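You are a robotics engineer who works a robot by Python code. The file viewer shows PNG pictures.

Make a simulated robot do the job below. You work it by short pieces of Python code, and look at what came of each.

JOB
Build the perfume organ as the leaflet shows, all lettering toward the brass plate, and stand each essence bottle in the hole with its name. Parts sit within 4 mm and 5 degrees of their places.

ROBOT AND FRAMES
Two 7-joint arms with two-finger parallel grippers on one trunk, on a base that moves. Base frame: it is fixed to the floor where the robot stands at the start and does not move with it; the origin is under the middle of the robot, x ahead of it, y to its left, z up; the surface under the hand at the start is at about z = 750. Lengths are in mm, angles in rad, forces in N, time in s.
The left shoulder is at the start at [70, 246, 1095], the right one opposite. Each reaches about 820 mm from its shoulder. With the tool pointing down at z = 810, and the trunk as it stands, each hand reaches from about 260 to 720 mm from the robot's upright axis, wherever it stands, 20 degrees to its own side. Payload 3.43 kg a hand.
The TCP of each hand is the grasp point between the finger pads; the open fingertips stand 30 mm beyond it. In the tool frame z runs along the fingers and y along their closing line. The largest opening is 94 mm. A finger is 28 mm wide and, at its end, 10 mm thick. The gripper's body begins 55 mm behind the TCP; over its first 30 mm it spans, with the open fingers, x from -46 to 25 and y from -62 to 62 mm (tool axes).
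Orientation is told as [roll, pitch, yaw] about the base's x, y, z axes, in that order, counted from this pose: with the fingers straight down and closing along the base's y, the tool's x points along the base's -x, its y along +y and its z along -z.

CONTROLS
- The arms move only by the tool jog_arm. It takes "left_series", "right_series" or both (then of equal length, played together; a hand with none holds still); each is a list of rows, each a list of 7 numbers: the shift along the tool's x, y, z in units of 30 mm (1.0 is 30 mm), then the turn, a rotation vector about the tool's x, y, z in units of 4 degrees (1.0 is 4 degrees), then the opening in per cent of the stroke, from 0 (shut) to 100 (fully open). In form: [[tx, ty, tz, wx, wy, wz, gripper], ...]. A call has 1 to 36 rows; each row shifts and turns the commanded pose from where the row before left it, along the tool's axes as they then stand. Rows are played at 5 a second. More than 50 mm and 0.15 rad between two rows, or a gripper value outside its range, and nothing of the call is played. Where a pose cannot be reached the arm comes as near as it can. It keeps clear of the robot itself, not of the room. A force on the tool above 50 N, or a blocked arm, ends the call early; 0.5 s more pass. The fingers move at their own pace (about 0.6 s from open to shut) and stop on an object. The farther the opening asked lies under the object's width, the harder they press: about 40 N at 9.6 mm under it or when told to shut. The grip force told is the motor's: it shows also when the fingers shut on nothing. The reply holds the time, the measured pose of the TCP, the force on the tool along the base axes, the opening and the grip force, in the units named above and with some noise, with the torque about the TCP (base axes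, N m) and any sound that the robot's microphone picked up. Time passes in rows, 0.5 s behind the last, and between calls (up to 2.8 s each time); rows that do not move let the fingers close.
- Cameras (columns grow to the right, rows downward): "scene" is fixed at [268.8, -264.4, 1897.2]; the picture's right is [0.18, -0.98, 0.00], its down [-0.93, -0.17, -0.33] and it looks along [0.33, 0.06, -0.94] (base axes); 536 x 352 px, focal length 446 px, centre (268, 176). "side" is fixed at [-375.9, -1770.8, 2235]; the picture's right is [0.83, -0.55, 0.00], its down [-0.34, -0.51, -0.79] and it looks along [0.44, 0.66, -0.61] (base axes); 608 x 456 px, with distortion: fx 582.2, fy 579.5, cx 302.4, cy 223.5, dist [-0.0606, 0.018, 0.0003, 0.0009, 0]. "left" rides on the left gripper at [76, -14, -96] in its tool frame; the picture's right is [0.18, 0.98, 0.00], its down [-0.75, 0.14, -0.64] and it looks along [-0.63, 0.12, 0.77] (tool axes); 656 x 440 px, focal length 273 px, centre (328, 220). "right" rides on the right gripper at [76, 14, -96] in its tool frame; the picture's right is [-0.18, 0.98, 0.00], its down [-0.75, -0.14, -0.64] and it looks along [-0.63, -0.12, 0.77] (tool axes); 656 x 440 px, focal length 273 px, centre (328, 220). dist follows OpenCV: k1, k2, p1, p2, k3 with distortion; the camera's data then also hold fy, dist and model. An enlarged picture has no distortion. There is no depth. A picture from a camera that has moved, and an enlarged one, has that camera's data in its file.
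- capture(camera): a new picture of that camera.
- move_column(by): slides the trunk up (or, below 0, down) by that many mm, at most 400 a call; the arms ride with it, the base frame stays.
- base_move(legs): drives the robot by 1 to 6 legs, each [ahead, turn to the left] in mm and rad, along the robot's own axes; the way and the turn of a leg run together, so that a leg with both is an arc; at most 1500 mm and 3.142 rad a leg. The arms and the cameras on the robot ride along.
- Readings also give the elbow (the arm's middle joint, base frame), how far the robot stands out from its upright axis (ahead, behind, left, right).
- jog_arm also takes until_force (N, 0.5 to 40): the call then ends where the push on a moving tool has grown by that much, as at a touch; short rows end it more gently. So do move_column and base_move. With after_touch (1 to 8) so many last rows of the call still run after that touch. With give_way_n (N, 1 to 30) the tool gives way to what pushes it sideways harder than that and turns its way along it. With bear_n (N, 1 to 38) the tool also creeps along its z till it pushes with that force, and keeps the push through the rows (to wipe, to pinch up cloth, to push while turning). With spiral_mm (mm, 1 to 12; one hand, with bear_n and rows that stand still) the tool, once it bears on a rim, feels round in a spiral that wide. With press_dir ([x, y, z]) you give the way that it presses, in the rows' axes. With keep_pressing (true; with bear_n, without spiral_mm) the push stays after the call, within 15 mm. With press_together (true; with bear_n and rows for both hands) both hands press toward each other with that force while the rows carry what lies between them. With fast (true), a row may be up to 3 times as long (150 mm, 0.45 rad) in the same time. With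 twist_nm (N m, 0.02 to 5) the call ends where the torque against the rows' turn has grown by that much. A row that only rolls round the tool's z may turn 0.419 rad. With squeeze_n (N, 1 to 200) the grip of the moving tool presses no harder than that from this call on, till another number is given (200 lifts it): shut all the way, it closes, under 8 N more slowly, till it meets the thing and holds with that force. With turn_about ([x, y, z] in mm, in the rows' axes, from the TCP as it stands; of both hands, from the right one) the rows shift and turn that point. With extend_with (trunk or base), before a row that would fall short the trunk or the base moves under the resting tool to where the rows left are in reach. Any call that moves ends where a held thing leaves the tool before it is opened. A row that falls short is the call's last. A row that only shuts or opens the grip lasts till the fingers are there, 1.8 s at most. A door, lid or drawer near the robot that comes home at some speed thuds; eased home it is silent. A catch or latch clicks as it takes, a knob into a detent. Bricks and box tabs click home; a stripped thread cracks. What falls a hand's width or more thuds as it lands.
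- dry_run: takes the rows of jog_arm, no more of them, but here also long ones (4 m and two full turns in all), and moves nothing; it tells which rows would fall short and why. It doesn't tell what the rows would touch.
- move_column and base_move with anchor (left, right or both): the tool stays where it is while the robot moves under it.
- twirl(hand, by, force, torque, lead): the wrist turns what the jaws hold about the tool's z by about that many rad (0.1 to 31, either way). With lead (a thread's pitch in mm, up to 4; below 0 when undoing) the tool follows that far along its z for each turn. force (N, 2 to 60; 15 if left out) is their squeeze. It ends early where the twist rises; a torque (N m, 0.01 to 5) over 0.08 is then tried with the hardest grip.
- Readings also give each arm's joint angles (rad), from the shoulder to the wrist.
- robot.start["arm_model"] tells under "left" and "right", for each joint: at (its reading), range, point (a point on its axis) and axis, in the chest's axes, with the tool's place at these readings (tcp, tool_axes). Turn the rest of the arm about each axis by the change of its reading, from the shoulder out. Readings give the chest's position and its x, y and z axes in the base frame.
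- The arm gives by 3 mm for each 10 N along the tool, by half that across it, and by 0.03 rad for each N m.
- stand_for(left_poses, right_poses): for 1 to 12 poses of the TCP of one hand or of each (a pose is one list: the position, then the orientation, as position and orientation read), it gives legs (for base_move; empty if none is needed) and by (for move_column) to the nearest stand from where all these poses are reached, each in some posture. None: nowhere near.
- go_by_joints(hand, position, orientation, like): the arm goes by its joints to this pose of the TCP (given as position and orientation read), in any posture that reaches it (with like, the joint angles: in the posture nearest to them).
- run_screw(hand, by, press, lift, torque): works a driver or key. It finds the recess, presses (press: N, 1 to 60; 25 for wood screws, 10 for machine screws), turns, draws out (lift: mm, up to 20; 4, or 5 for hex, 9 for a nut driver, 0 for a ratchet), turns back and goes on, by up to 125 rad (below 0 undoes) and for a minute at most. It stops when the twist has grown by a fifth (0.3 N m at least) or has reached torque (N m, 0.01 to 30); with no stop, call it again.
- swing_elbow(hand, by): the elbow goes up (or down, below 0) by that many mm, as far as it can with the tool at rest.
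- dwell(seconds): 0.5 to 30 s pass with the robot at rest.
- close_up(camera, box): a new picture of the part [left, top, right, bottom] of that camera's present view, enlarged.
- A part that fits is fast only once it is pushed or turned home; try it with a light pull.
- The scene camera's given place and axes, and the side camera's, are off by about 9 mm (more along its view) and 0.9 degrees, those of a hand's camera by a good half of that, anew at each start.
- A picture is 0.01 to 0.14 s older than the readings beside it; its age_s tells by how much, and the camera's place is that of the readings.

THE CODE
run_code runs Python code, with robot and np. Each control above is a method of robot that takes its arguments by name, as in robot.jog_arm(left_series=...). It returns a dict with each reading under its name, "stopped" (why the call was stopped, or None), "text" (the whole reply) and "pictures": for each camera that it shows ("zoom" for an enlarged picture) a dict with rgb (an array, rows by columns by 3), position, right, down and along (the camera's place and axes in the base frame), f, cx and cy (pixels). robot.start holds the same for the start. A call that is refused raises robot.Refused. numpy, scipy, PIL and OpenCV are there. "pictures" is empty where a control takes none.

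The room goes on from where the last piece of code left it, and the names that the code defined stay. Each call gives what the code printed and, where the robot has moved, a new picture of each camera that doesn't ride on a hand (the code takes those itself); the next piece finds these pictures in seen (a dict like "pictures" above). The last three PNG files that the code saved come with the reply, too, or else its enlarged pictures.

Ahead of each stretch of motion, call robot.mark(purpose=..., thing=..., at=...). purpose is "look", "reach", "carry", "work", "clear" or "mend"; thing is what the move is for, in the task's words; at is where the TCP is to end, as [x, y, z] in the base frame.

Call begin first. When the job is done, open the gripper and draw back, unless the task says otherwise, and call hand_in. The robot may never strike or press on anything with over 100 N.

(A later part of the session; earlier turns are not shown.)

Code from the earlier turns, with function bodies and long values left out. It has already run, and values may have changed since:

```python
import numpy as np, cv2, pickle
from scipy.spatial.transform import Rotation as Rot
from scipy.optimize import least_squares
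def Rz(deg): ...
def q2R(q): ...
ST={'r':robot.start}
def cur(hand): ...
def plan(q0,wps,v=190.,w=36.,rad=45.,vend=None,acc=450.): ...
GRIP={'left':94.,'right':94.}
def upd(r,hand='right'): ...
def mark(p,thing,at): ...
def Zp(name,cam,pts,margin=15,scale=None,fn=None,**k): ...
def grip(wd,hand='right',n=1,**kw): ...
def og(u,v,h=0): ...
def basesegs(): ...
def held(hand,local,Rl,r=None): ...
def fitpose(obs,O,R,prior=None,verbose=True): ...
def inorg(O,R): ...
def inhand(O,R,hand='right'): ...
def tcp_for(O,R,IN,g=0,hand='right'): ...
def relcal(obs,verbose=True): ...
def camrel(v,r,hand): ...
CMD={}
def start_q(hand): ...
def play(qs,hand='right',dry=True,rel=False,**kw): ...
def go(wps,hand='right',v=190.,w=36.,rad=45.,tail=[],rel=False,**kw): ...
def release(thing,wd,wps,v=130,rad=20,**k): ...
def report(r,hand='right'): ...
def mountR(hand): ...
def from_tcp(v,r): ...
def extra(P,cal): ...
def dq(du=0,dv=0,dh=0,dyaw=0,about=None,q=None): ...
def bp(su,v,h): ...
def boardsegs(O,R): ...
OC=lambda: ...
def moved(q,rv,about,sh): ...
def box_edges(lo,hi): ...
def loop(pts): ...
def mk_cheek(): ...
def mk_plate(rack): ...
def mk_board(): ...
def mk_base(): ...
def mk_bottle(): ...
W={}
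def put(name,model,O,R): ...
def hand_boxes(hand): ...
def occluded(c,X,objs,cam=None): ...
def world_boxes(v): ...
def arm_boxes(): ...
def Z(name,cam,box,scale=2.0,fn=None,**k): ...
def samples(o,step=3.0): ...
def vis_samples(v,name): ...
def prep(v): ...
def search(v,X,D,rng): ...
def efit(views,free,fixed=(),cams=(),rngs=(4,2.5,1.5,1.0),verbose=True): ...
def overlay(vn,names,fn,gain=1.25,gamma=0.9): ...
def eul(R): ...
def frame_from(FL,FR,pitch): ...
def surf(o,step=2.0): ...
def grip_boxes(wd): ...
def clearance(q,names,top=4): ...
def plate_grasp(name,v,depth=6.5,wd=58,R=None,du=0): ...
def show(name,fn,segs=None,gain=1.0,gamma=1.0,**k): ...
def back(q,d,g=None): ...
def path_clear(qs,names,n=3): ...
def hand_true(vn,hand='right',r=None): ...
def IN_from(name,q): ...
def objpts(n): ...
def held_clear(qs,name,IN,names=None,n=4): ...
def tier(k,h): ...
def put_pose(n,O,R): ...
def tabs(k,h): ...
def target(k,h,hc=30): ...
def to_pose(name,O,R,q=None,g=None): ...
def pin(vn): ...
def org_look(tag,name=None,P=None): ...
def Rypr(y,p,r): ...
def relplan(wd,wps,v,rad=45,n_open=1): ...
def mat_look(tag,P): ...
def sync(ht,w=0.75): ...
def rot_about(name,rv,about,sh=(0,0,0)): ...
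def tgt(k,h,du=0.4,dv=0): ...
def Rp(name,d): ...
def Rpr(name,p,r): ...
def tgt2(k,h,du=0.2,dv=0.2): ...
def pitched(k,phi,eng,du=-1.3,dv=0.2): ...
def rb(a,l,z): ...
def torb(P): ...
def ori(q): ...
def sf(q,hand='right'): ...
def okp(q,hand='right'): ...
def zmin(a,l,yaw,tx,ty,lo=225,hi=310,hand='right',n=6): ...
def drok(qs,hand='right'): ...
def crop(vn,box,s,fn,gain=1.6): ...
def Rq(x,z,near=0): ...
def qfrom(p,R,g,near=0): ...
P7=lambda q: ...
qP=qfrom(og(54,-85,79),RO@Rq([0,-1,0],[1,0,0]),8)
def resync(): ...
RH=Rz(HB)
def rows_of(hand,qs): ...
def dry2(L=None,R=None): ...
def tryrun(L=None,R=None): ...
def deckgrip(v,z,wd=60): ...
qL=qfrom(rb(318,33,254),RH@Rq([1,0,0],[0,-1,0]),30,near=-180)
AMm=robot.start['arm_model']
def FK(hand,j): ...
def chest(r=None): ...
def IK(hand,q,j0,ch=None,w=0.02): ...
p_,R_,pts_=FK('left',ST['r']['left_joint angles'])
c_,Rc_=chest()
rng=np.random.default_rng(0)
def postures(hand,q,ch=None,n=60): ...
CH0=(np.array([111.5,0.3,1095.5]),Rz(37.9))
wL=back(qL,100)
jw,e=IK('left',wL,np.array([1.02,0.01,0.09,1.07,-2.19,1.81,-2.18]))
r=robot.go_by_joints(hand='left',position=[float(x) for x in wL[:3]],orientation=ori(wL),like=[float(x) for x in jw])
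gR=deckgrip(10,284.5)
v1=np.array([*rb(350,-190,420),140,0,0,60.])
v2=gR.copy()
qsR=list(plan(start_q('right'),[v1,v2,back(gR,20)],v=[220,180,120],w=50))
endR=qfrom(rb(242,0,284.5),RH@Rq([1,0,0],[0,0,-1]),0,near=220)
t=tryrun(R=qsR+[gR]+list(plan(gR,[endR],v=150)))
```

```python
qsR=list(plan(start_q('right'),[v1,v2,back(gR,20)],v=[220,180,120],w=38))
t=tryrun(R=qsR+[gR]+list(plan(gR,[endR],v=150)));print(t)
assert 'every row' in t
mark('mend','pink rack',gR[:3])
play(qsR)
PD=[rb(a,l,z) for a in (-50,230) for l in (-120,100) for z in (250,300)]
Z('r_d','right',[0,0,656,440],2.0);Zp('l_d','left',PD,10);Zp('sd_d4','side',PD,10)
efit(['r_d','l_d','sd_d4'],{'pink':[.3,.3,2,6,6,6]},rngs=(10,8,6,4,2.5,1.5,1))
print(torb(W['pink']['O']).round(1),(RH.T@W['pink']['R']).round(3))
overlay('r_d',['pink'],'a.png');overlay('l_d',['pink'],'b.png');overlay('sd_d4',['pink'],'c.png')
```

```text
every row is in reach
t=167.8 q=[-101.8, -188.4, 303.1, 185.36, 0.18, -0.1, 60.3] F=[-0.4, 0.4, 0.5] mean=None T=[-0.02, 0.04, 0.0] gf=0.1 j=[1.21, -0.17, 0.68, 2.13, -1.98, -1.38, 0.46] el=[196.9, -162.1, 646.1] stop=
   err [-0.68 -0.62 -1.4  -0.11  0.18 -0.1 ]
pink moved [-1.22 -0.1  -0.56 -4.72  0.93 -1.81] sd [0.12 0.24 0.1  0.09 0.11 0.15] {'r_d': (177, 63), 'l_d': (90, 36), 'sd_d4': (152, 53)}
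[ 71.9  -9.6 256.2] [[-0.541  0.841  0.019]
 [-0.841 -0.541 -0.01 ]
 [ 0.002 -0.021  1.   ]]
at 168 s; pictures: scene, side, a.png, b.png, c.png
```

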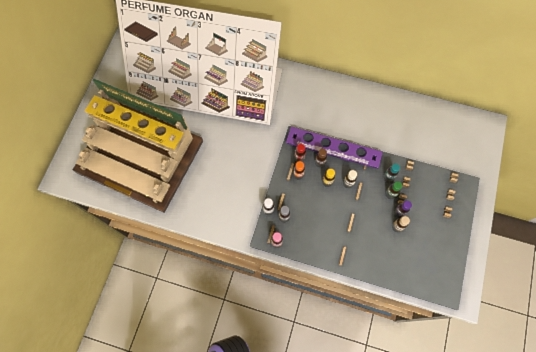

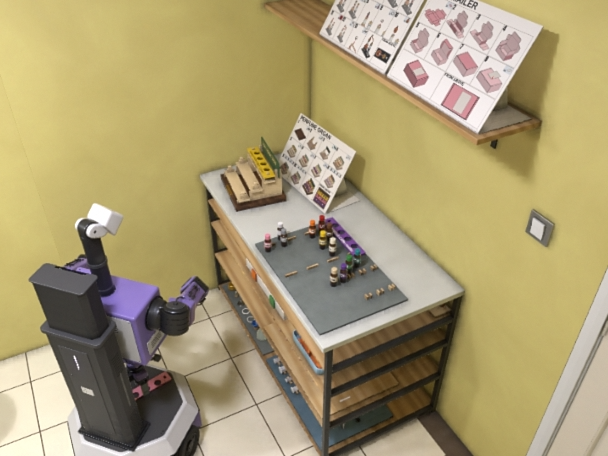

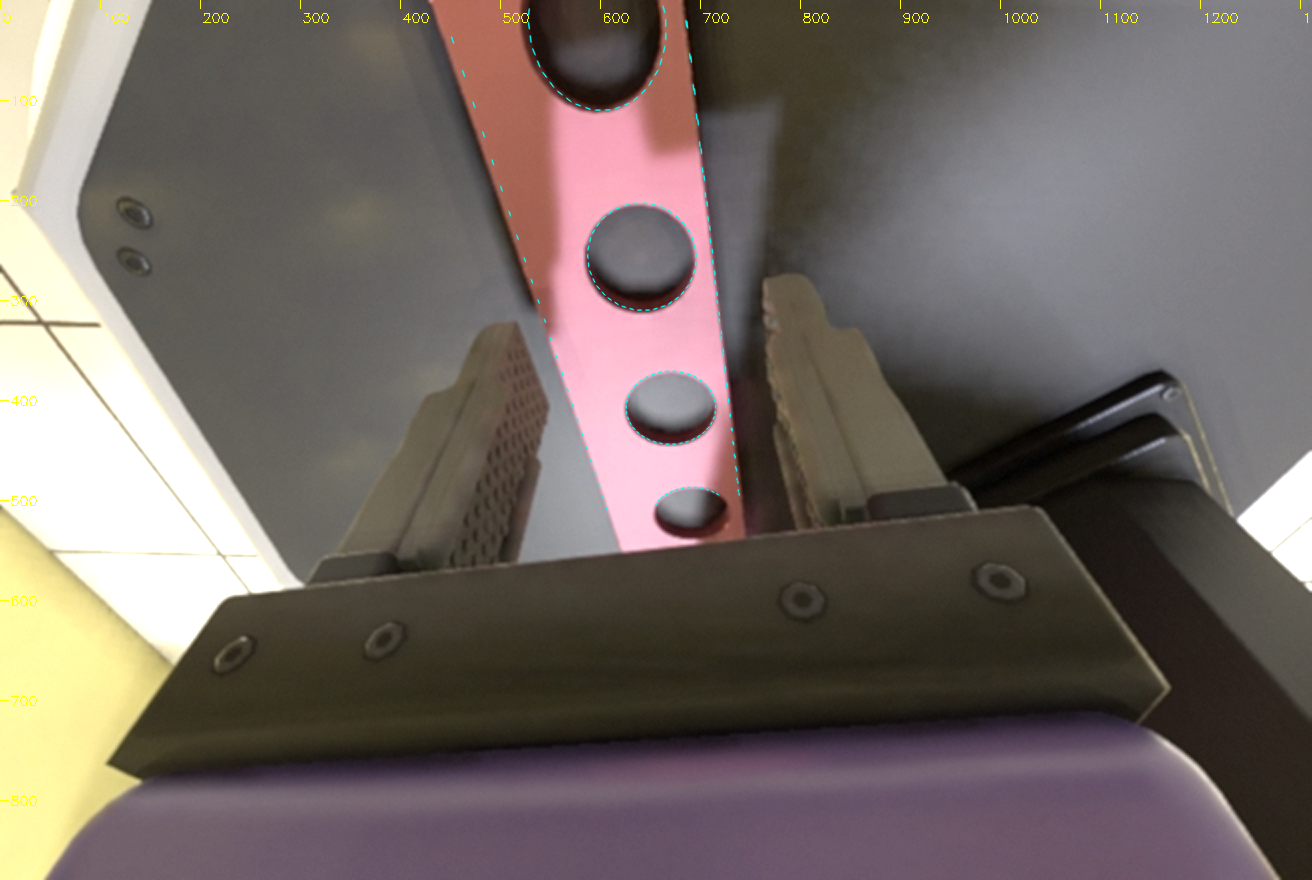

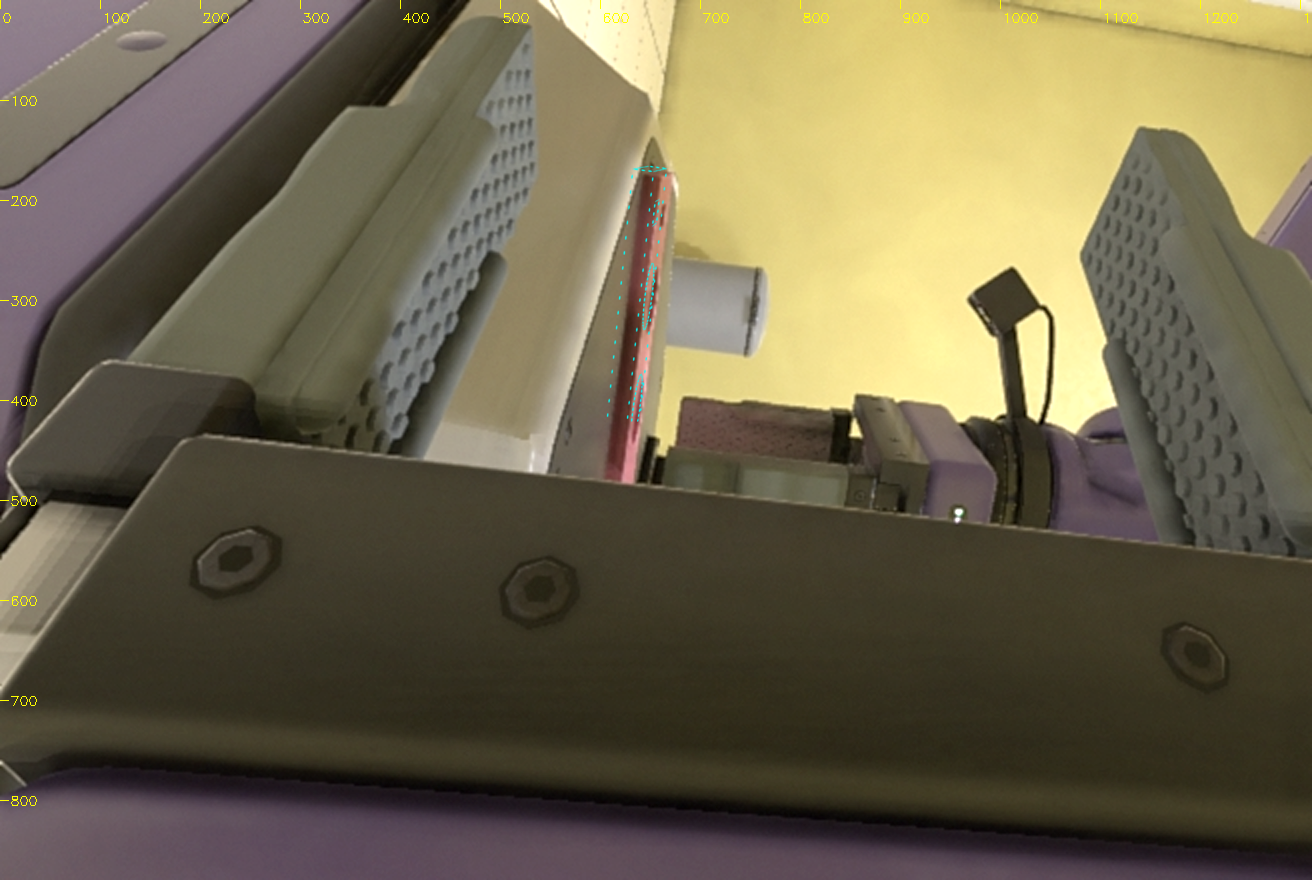

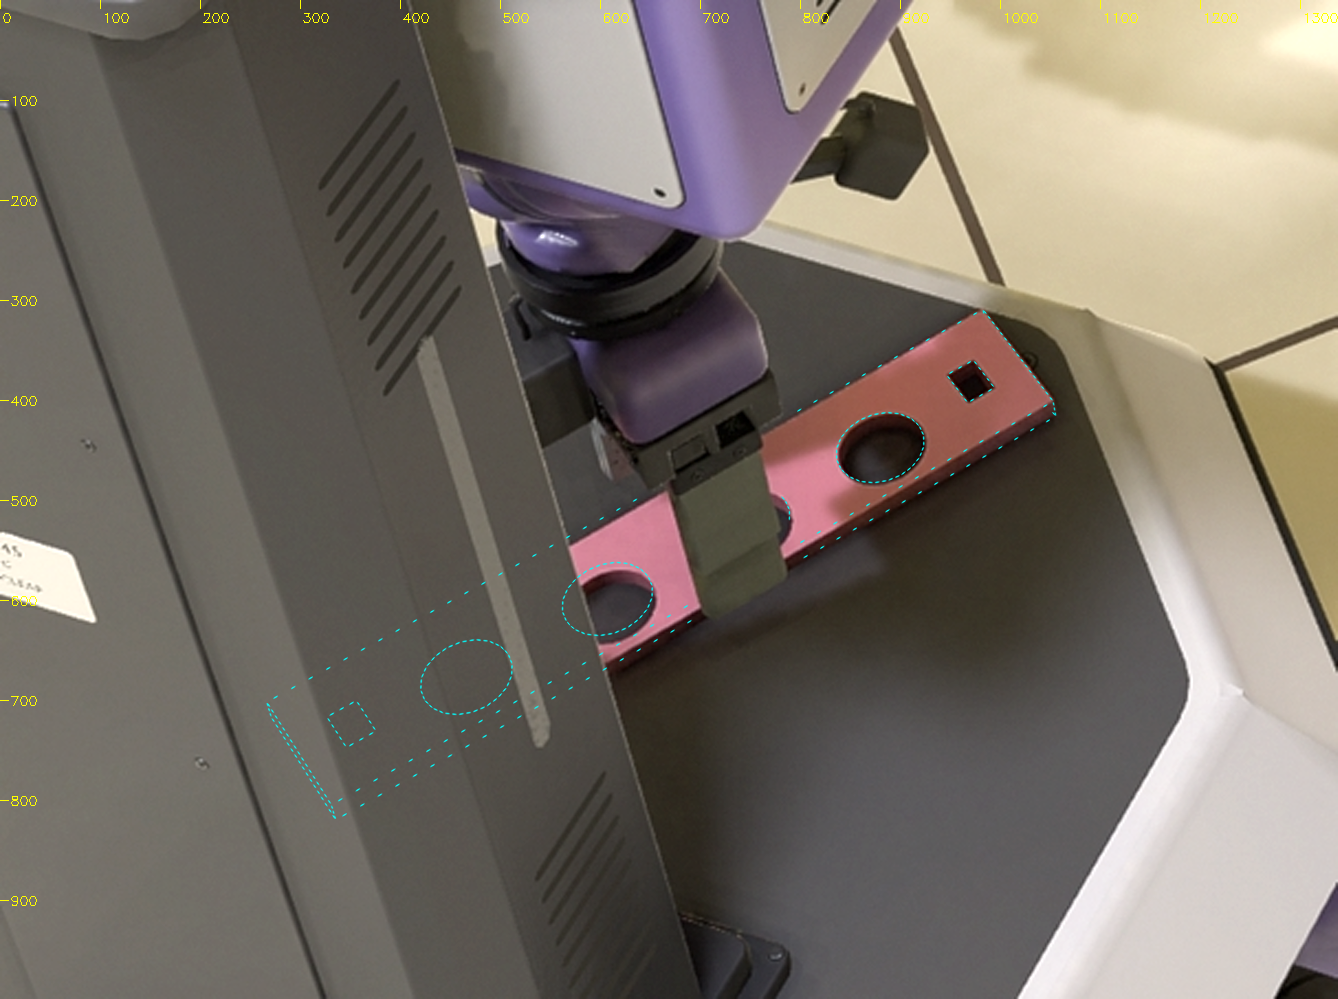

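```python
yw=np.degrees(np.arctan2(W['pink']['R'][1,0],W['pink']['R'][0,0]))
put_pose('pink',W['pink']['O'],Rz(yw))
efit(['r_d'],{'pink':[.2,.2,2,4,4,4]},rngs=(6,4,2.5,1.5,1))
print(torb(W['pink']['O']).round(1),(RH.T@W['pink']['R']).round(3),IN_from('pink',cur('right'))[0].round(1))
overlay('r_d',['pink'],'a.png')
Zp('l_d2','left',[W['pink']['O']+W['pink']['R']@[u,v,h] for u in (-25,25) for v in (0,130) for h in (-20,30)],4)
overlay('l_d2',['pink'],'b.png')
for z in (284.5,283.5,283,282.5,282):
    g=deckgrip(10,z);print(z,tryrun(R=[g])[:120])
```

```text
pink moved [ 0.02 -0.04  0.55 -0.02  0.44  1.91] sd [0.17 0.2  0.1  0.09 0.19 0.34] {'r_d': (191, 93)}
[ 72.3  -9.8 258.1] [[-0.533  0.846  0.   ]
 [-0.846 -0.533  0.001]
 [ 0.001  0.     1.   ]] [-8.  -5.2 45. ]
284.5 every row is in reach
283.5 every row is in reach
283 every row is in reach
282.5 every row is in reach
282 every row is in reach
at 168 s; pictures: scene, side, a.png, b.png
```

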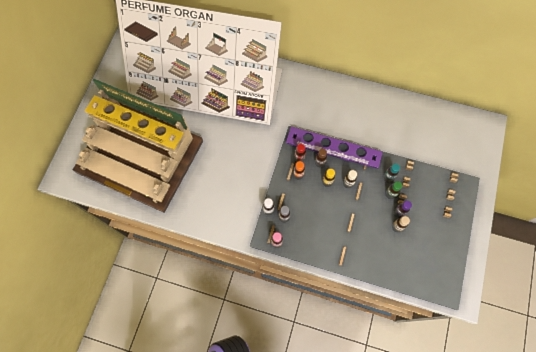

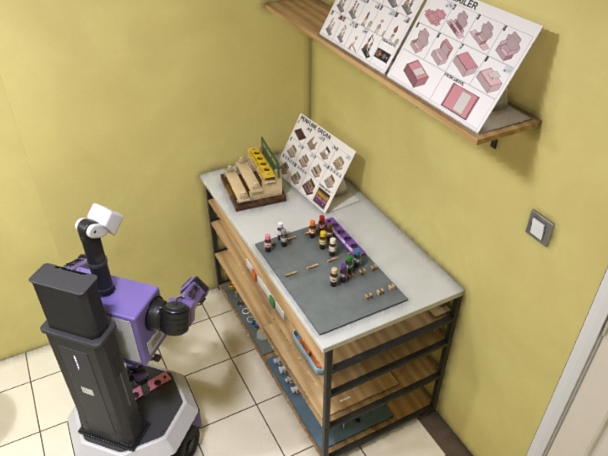

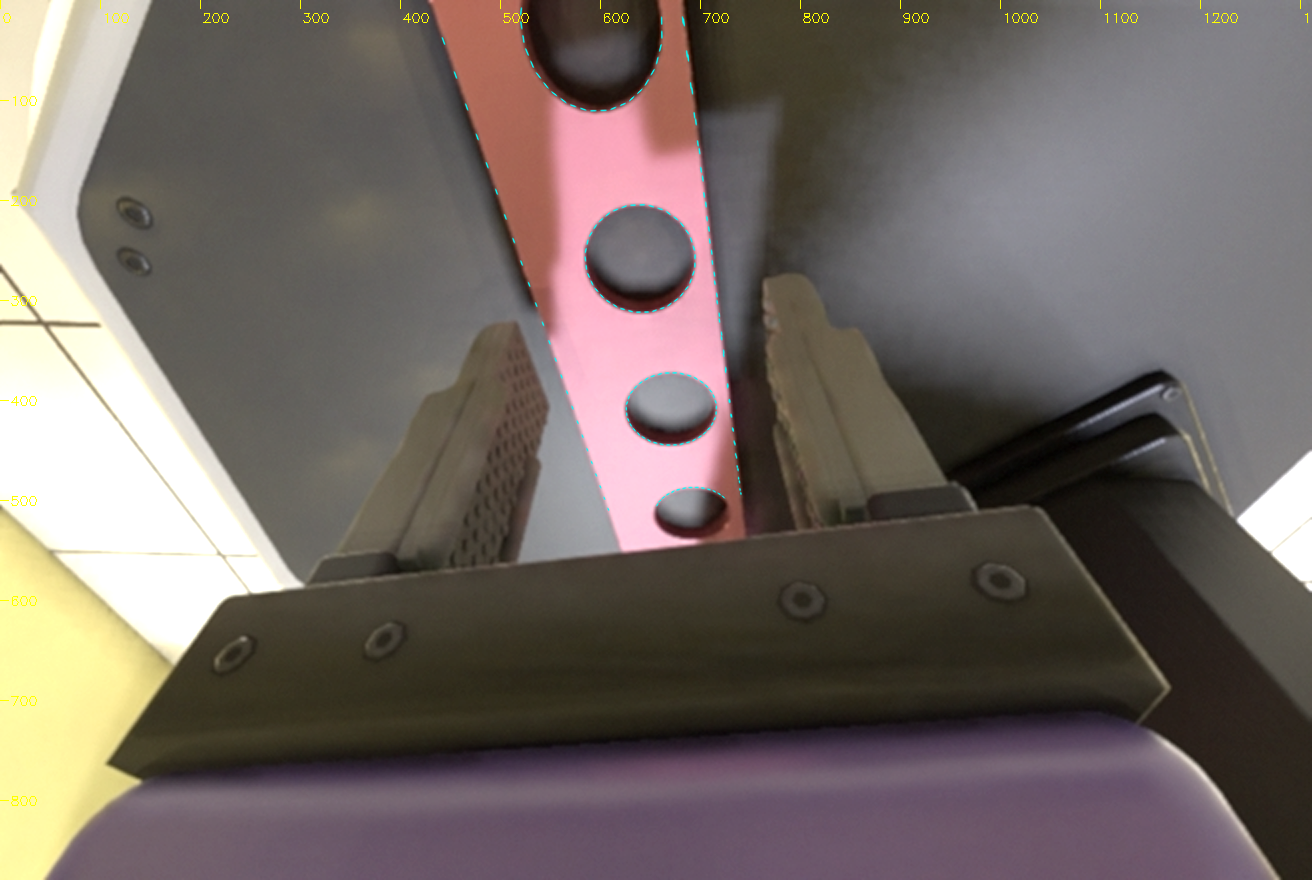

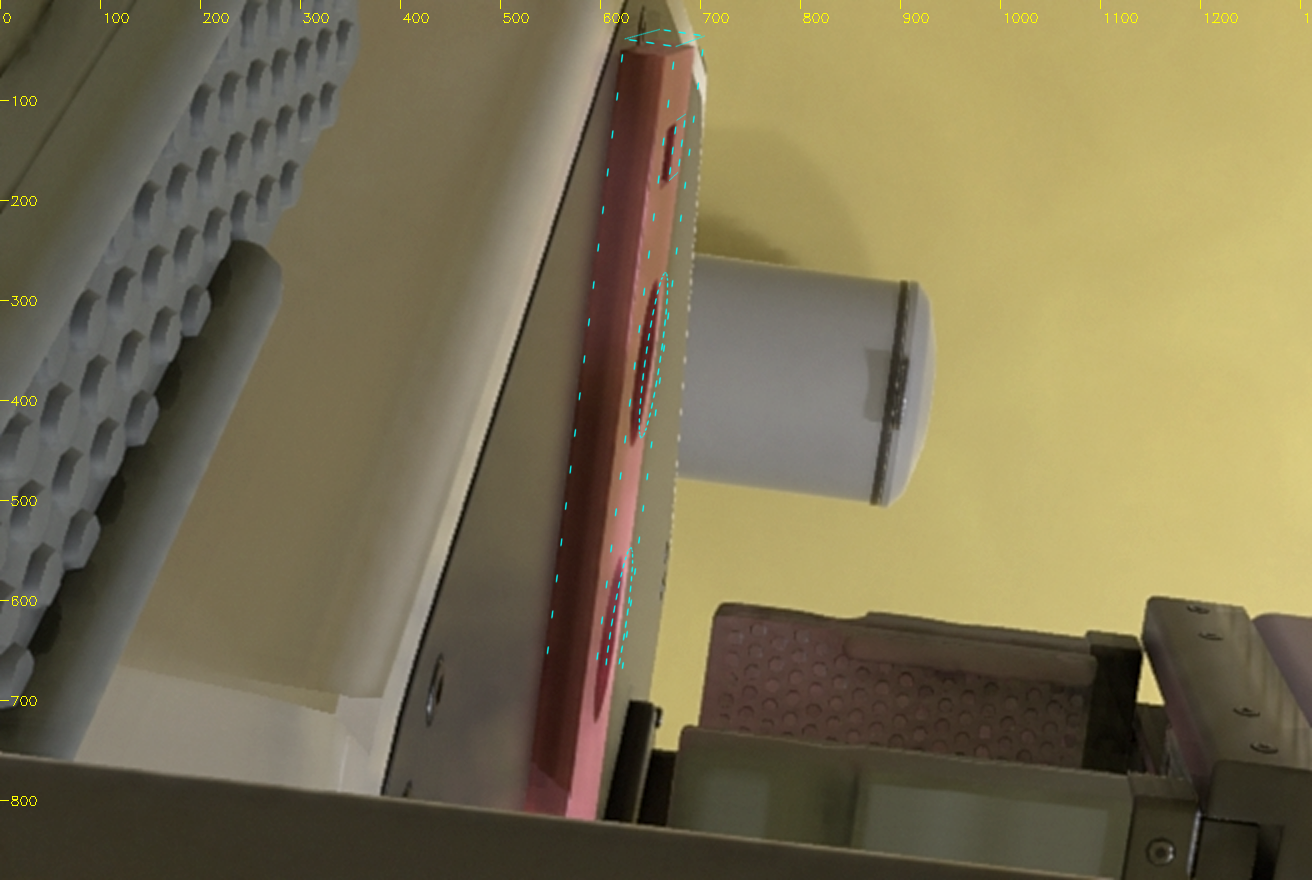

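```python
CMD['right']=np.r_[cur('right')[:6],60.]
g=deckgrip(8,282.8)
r=go([back(g,13),g],v=50,rad=4,until_force=4)
print(r['stopped'])
grip(0,squeeze_n=15)
Z('r_dg','right',[0,0,656,440],2.0)
efit(['r_dg'],{'pink':[.2,.2,1,2,2,2]},rngs=(4,2.5,1.5,1))
print(torb(W['pink']['O']).round(1));IN=IN_from('pink',cur('right'));print(IN[0].round(1),IN[1].round(3))
overlay('r_dg',['pink'],'a.png')
Zp('l_d3','left',[W['pink']['O']+W['pink']['R']@[u,v,h] for u in (-25,25) for v in (0,130) for h in (-20,30)],4,fn='b.png',gain=1.5)
```

```text
t=169.1 q=[-102.4, -184.7, 283.9, 185.82, 0.19, -0.15, 60.3] F=[-0.5, -0.8, 0.2] mean=None T=[0.0, -0.04, 0.0] gf=0.2 j=[1.18, -0.19, 0.66, 2.06, -2.01, -1.33, 0.42] el=[187.1, -164.6, 638.1] stop=
   err [-0.2  -1.59  1.1   0.36  0.19 -0.15]
None
t=170.8 q=[-102.4, -185.0, 283.6, 185.82, 0.19, -0.15, 49.7] F=[0.4, 0.5, 0.6] mean=[-0.09, 0.14, 0.18] T=[0.03, 0.0, 0.01] gf=12.3 j=[1.18, -0.19, 0.66, 2.06, -2.01, -1.33, 0.42] el=[187.1, -164.6, 638.1] stop=
pink moved [ 0.05 -0.01  0.01  1.74 -0.39 -0.12] sd [0.18 0.2  0.13 0.11 0.21 0.34] {'r_dg': (133, 95)}
[ 71.1 -11.1 258. ]
[-8.1 -0.1 25.6] [[-0.006  1.     0.002]
 [ 1.     0.006 -0.004]
 [-0.004  0.002 -1.   ]]
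at 171 s; pictures: scene, side, a.png, b.png
```

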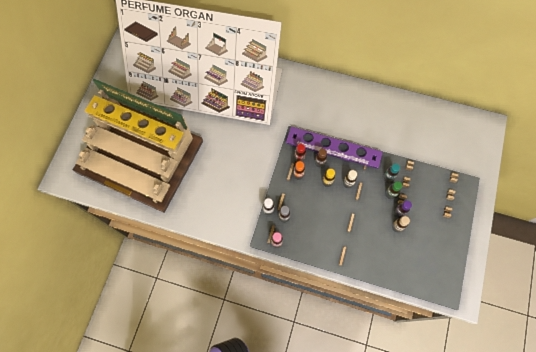

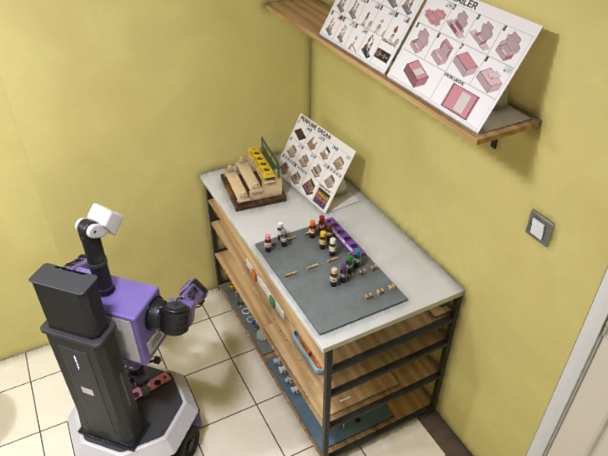

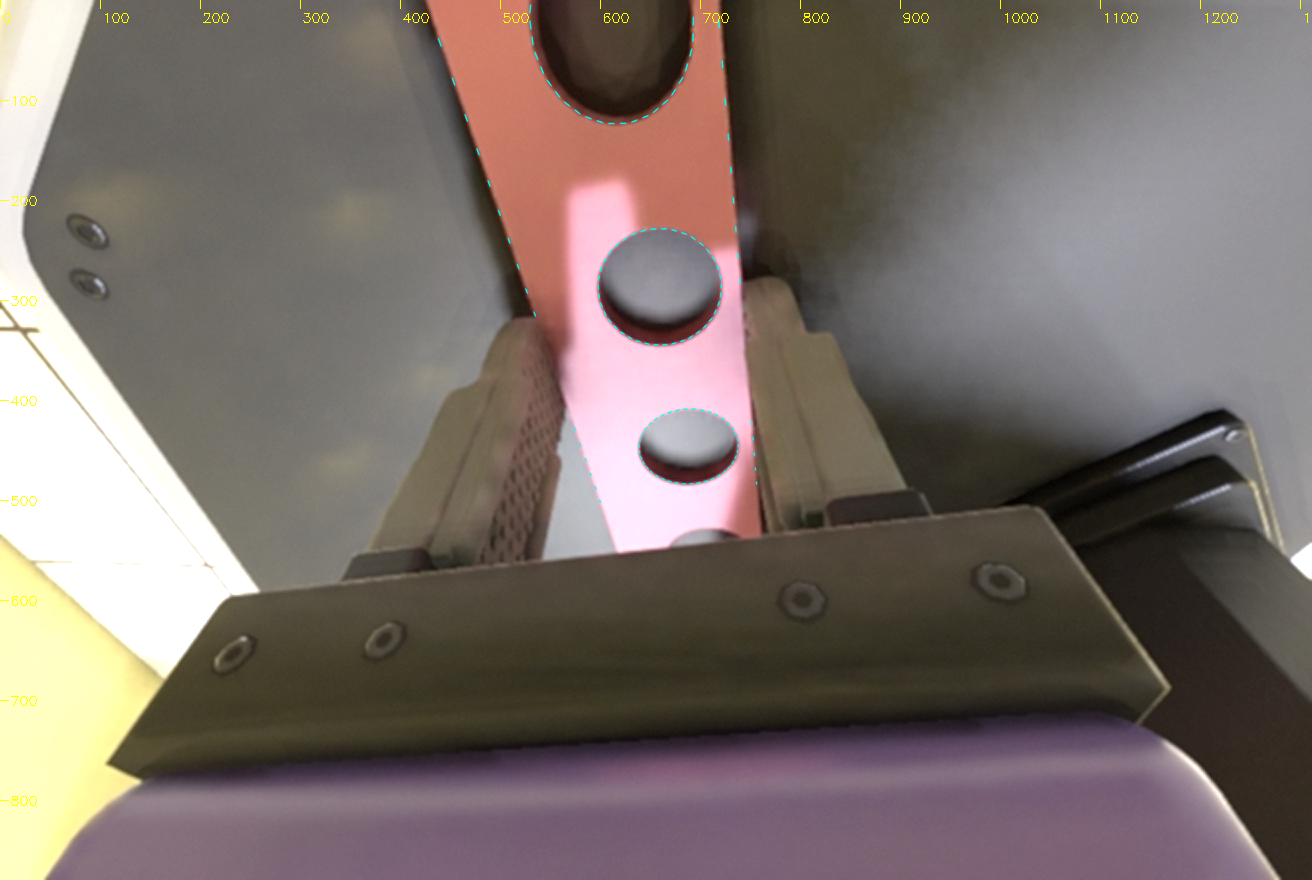

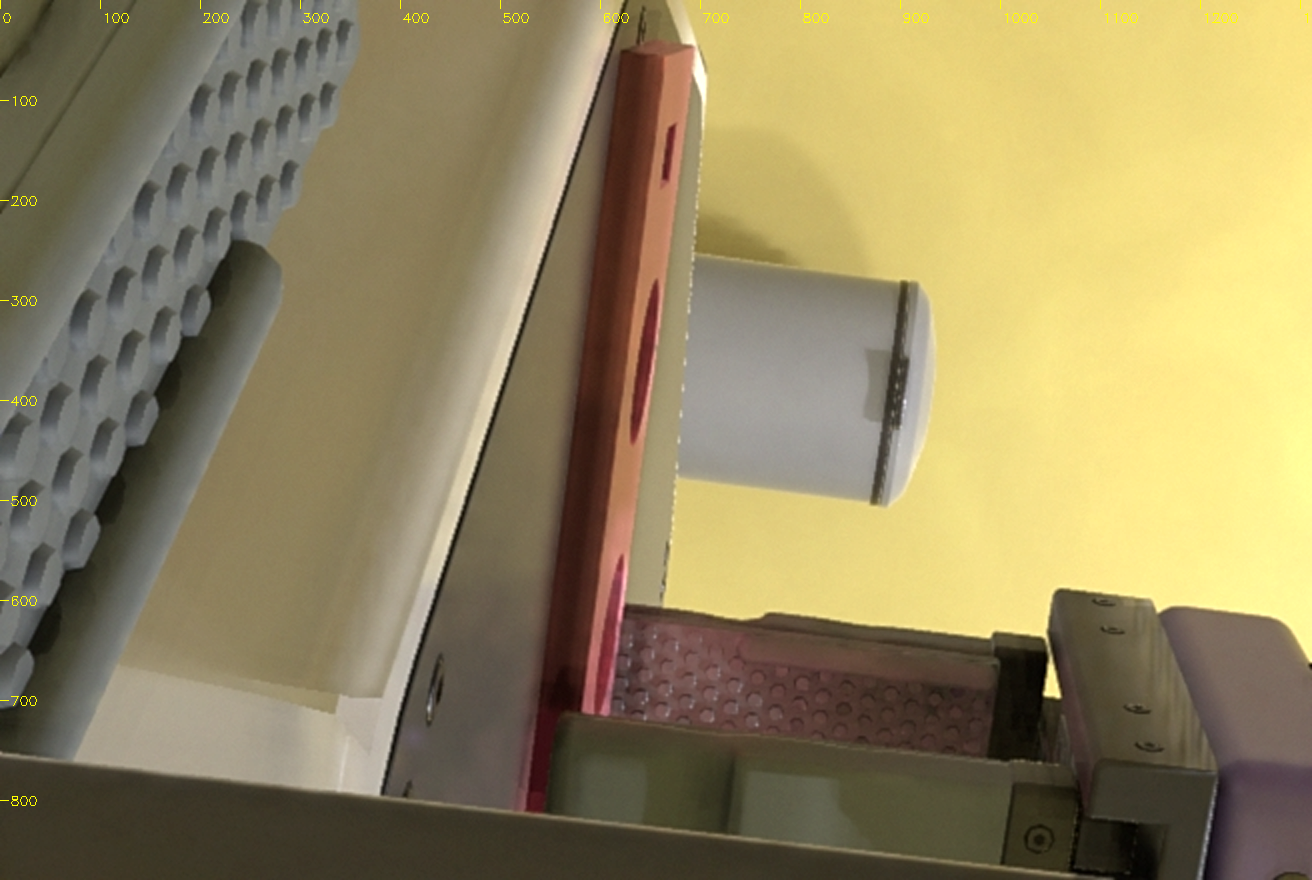

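```python
CMD['right'][:2]=cur('right')[:2]
def layout(ac,lc,az=0):
    e=Rz(az)@[1,0,0];u=Rz(az)@[0,-1,0]
    R=RH@np.c_[u,e,[0,0,1]];O=rb(ac,lc,258)
    qr=tcp_for(O,R,IN);qr[2]=CMD['right'][2]+0.3;qr[4:6]=0
    ql=qfrom(O+R@[-32,85,-4],Rq(R[:,1],R[:,0]),30,near=-180)
    return qr,ql
for ac,lc in [(195,80),(200,70),(205,60),(205,75)]:
    qr,ql=layout(ac,lc)
    qsR=list(plan(start_q('right'),[qr],v=80,w=20))
    qsL=list(plan(start_q('left'),[back(ql,70),back(ql,40),ql],v=100))
    qsL=[start_q('left')]*len(qsR)+qsL
    print(ac,lc,qr.round(1),torb(ql[:3]).round(0),tryrun(L=qsL,R=qsR)[:250])
print(torb(cur('left')[:3]))
```

```text
195 80 [-61.5 -33.  283.1 218.    0.    0.    0. ] [280. 112. 254.] right hand would fall short: row 5 (row 5: the arm would meet the robot's body; short by 15.0 mm and 0.052 rad; no clear posture reaches the last pose from here; it does with the base -100.0 mm ahead and 0.0 to the left; with extend_with the robot lo
200 70 [-51.4 -37.9 283.1 218.    0.    0.    0. ] [285. 102. 254.] right hand would fall short: row 5 (row 5: the arm would meet the robot's body; short by 15.0 mm and 0.052 rad; no clear posture reaches the last pose from here; it does with the base -100.0 mm ahead and 0.0 to the left; with extend_with the robot lo
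205 60 [-41.3 -42.7 283.1 218.    0.    0.    0. ] [290.  92. 254.] right hand would fall short: row 5 (row 5: the arm would meet the robot's body; short by 14.0 mm and 0.052 rad; no clear posture reaches the last pose from here; it does with the base -100.0 mm ahead and 0.0 to the left; with extend_with the robot lo
205 75 [-50.5 -30.8 283.1 218.    0.    0.    0. ] [290. 107. 254.] right hand would fall short: row 5 (row 5: the arm would meet the robot's body; short by 14.0 mm and 0.052 rad; no clear posture reaches the last pose from here; it does with the base -100.0 mm ahead and 0.0 to the left; with extend_with the robot lo
[319.49786484 133.34059533 303.9       ]
at 171 s; pictures: scene, side
```

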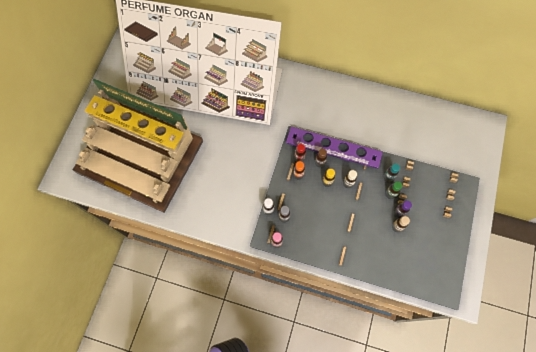

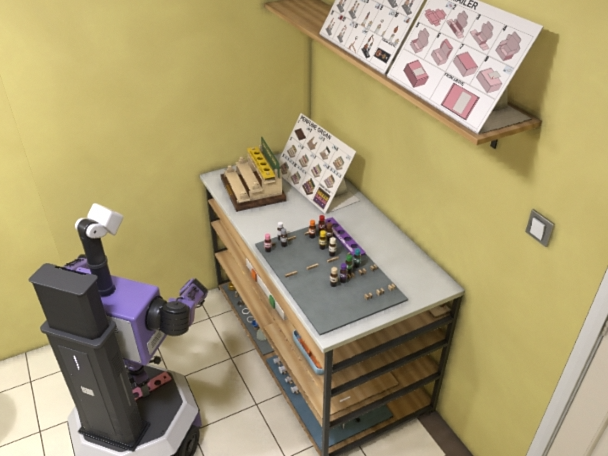

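```python
for dz in (0,0.6,1.2,2,4):
  for ac,lc in [(200,70),(225,0)]:
    qr,ql=layout(ac,lc);qr[2]+=dz
    s=start_q('right');s[2]+=dz
    qsR=[s]+list(plan(s,[qr],v=80,w=20))
    print(dz,ac,lc,len(qsR),tryrun(R=qsR)[:170])
```

```text
0 200 70 12 right hand would fall short: row 3, 5 (row 3: the arm would meet the robot's body; short by 5.0 mm and 0.017 rad; no clear posture reaches the last pose from here; it doe
0 225 0 12 right hand would fall short: row 3, 5 (row 3: the arm would meet the robot's body; short by 5.0 mm and 0.017 rad; no clear posture reaches the last pose from here; it doe
0.6 200 70 12 right hand would fall short: row 5 (row 5: the arm would meet the robot's body; short by 4.0 mm and 0.017 rad; another posture of the arm reaches the last pose; with exte
0.6 225 0 12 right hand would fall short: row 5 (row 5: the arm would meet the robot's body; short by 4.0 mm and 0.017 rad; another posture of the arm reaches the last pose; with exte
1.2 200 70 12 every row is in reach
1.2 225 0 12 every row is in reach
2 200 70 12 every row is in reach
2 225 0 12 every row is in reach
4 200 70 12 every row is in reach
4 225 0 12 every row is in reach
at 171 s; pictures: scene, side
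```

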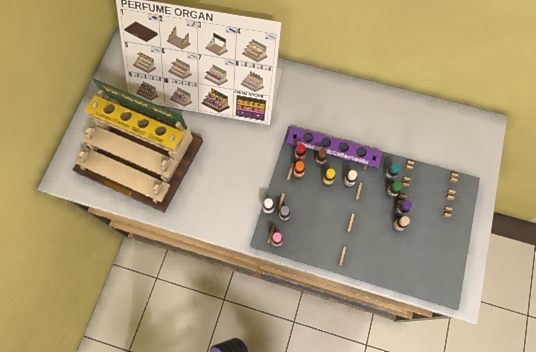

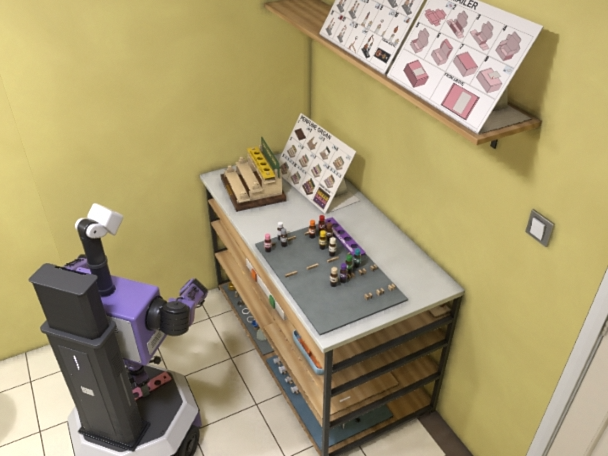

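```python
def play2(L=None,R=None,**kw):
    t=tryrun(L,R)
    if 'every row' not in t: raise RuntimeError(t)
    r=robot.jog_arm(**dry2(L,R),**kw);ST['r']=r
    for h,qs in (('left',L),('right',R)):
        if qs is None: continue
        if r['stopped']: CMD[h]=cur(h).copy()
        else: CMD[h]=np.array(qs[-1],float).copy()
        GRIP[h]=float(qs[-1][6]);report(r,h);print('   err',(cur(h)-CMD[h])[:6].round(2))
    return r
qr,ql=layout(202,68);qr[2]+=1.4
s=start_q('right');s[2]+=1.6
qsR=[s]+list(plan(s,[qr],v=70,w=18))
qsL=list(plan(start_q('left'),[back(ql,62,30)],v=70))
print(len(qsR),len(qsL),tryrun(L=qsL+[qsL[-1]]*(len(qsR)-len(qsL))+list(plan(qsL[-1],[ql],v=80)),R=qsR))
mark('mend','pink rack',qr[:3])
play2(qsL,qsR)
put_pose('pink',*held('right',*IN))
Z('r_e','right',[0,0,656,440],2.0);Z('l_e','left',[0,0,656,440],2.0)
efit(['r_e'],{'pink':[1,1,1,2,2,2]},rngs=(6,4,2.5,1.5,1))
print(torb(W['pink']['O']).round(1),(RH.T@W['pink']['R']).round(3));print(IN_from('pink',cur('right'))[0].round(1))
overlay('r_e',['pink'],'a.png');overlay('l_e',['pink'],'b.png')
```

```text
13 6 every row is in reach
t=174.7 q=[-44.6, 84.0, 253.7, -142.55, -71.48, -55.08, 30.2] F=[-0.2, 0.3, 0.5] mean=None T=[0.0, 0.04, 0.01] gf=0.0 j=[1.0, 0.28, 0.08, 1.09, -2.52, 2.01, -2.33] el=[-137.3, 212.3, 586.6] stop=
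   err [ 0.64  0.68 -0.3  -0.22 -0.24 -0.08]
t=174.7 q=[-48.7, -37.0, 284.1, 217.96, 0.0, 0.0, 49.7] F=[0.3, 0.3, -0.2] mean=None T=[0.02, 0.04, -0.01] gf=12.0 j=[1.35, -0.22, 0.81, 1.74, -1.68, -1.09, -0.67] el=[193.4, -140.6, 683.6] stop=
   err [-0.09  1.22 -0.4  -0.06  0.    0.  ]
pink moved [ 0.38 -0.02 -0.11  0.   -0.25 -0.19] sd [0.42 0.78 0.15 0.12 0.25 0.41] {'r_e': (131, 90)}
[202.4  68.9 258.3] [[-0.003  1.    -0.005]
 [-1.    -0.003  0.004]
 [ 0.004  0.005  1.   ]]
[-8.3 -0.1 25.8]
at 175 s; pictures: scene, side, a.png, b.png
```

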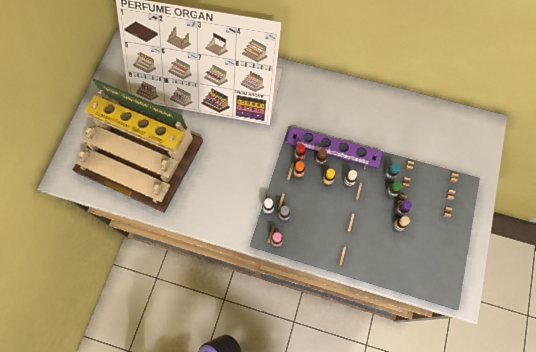

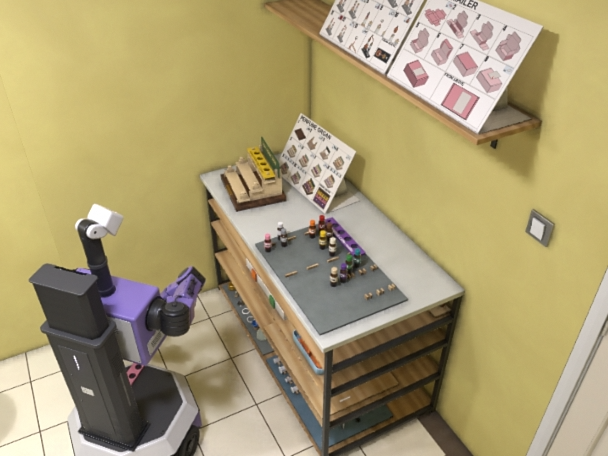

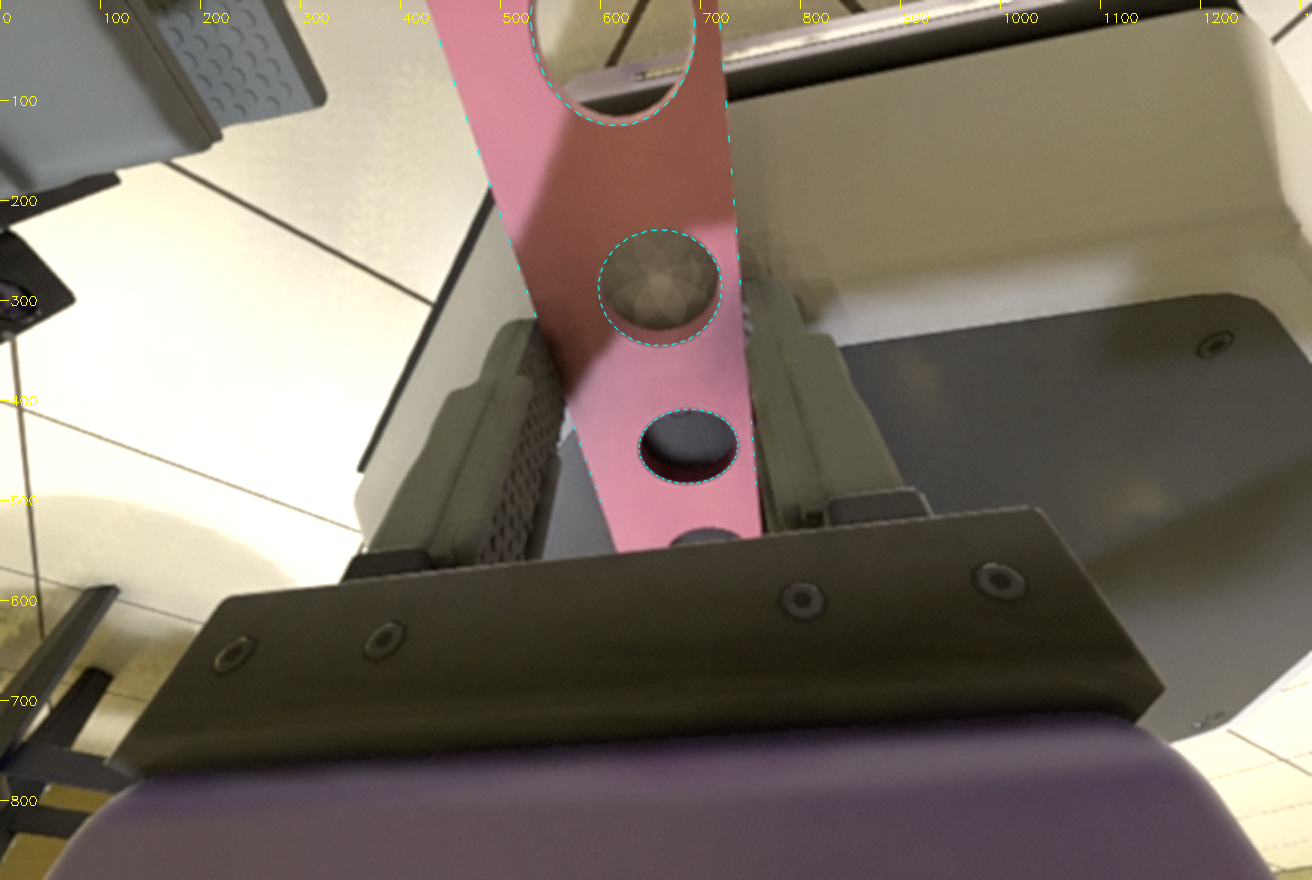

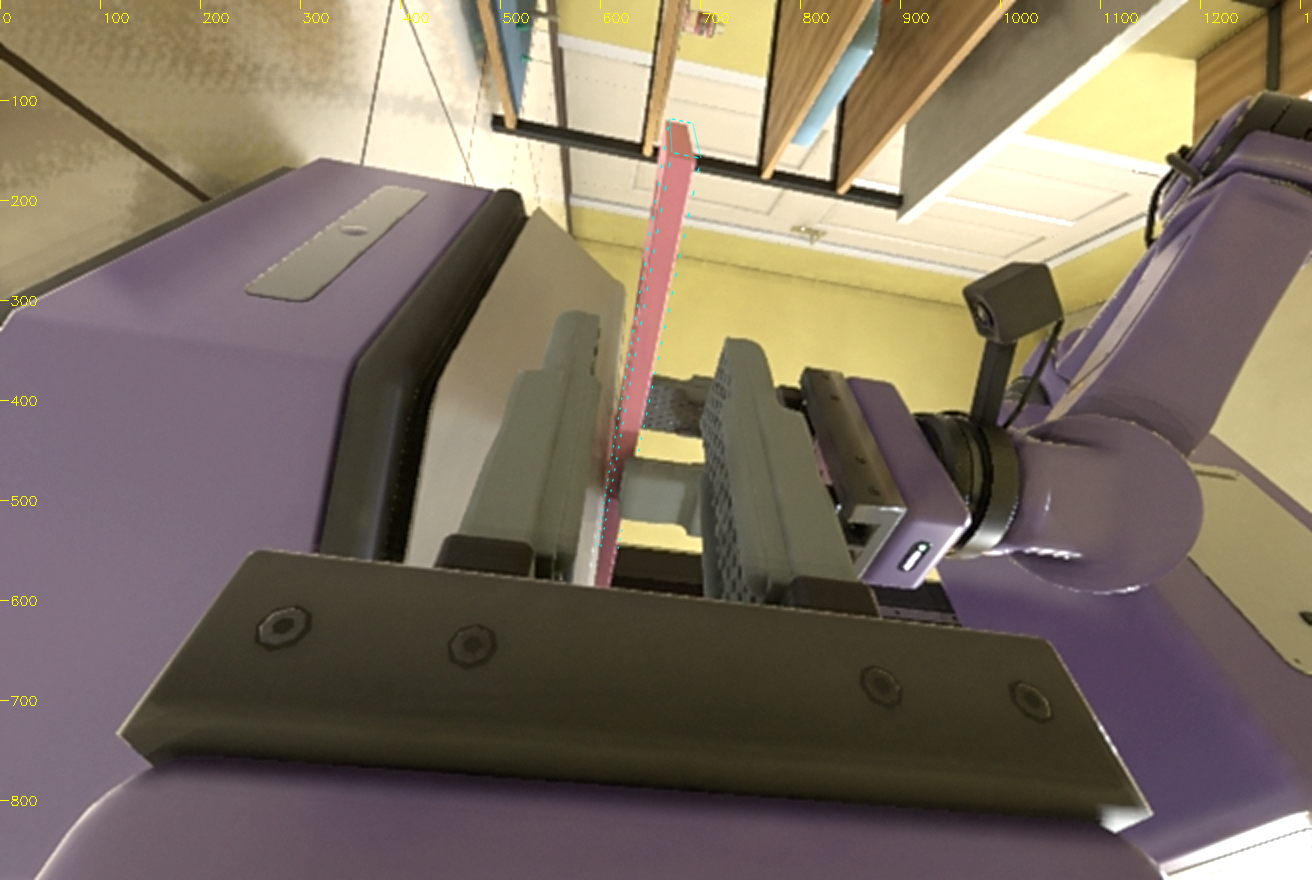

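```python
efit(['l_e'],{'pink':[.5,.3,.5,1.5,1.5,2]},rngs=(6,4,2.5,1.5,1))
print(torb(W['pink']['O']).round(1),(RH.T@W['pink']['R']).round(3))
O,R=W['pink']['O'],W['pink']['R']
CMD['left']=np.r_[cur('left')[:6],30.]
Rl=Rz(np.degrees(np.arctan2(R[1,0],R[0,0])))
ql=qfrom(O+R@[-32.5,84,-4],Rq(Rl[:,1],Rl[:,0]),30,near=-140)
print(ql.round(1),torb(ql[:3]).round(1))
qsL=list(plan(start_q('left'),[ql],v=70))
mark('mend','pink rack',ql[:3])
r=play2(L=qsL,until_force=5);print(r['stopped'])
Z('r_e2','right',[0,0,656,440],2.0,'a.png');Z('l_e2','left',[0,0,656,440],2.0)
overlay('l_e2',['pink'],'b.png')
```

```text
pink moved [-0.15 -0.07  0.05  0.21 -0.95 -1.09] sd [0.1  0.19 0.37 1.42 0.37 0.18] {'l_e': (113, 69)}
[201.4  68.7 257.2] [[-0.002  1.    -0.002]
 [-1.    -0.002  0.005]
 [ 0.005  0.002  1.   ]]
[  -9.2   34.1  253.2 -142.5  -71.4  -54.8   30. ] [285.5 101.  253.2]
t=178.2 q=[-8.3, 34.6, 255.0, -142.15, -71.05, -54.98, 30.2] F=[0.7, -0.4, -0.1] mean=None T=[0.01, 0.0, -0.03] gf=0.0 j=[1.03, 0.18, 0.11, 1.17, -2.37, 1.87, -2.3] el=[-117.6, 194.3, 593.5] stop=
   err [ 0.85  0.46  1.78  0.3   0.31 -0.13]
None
at 178 s; pictures: scene, side, a.png, b.png
```

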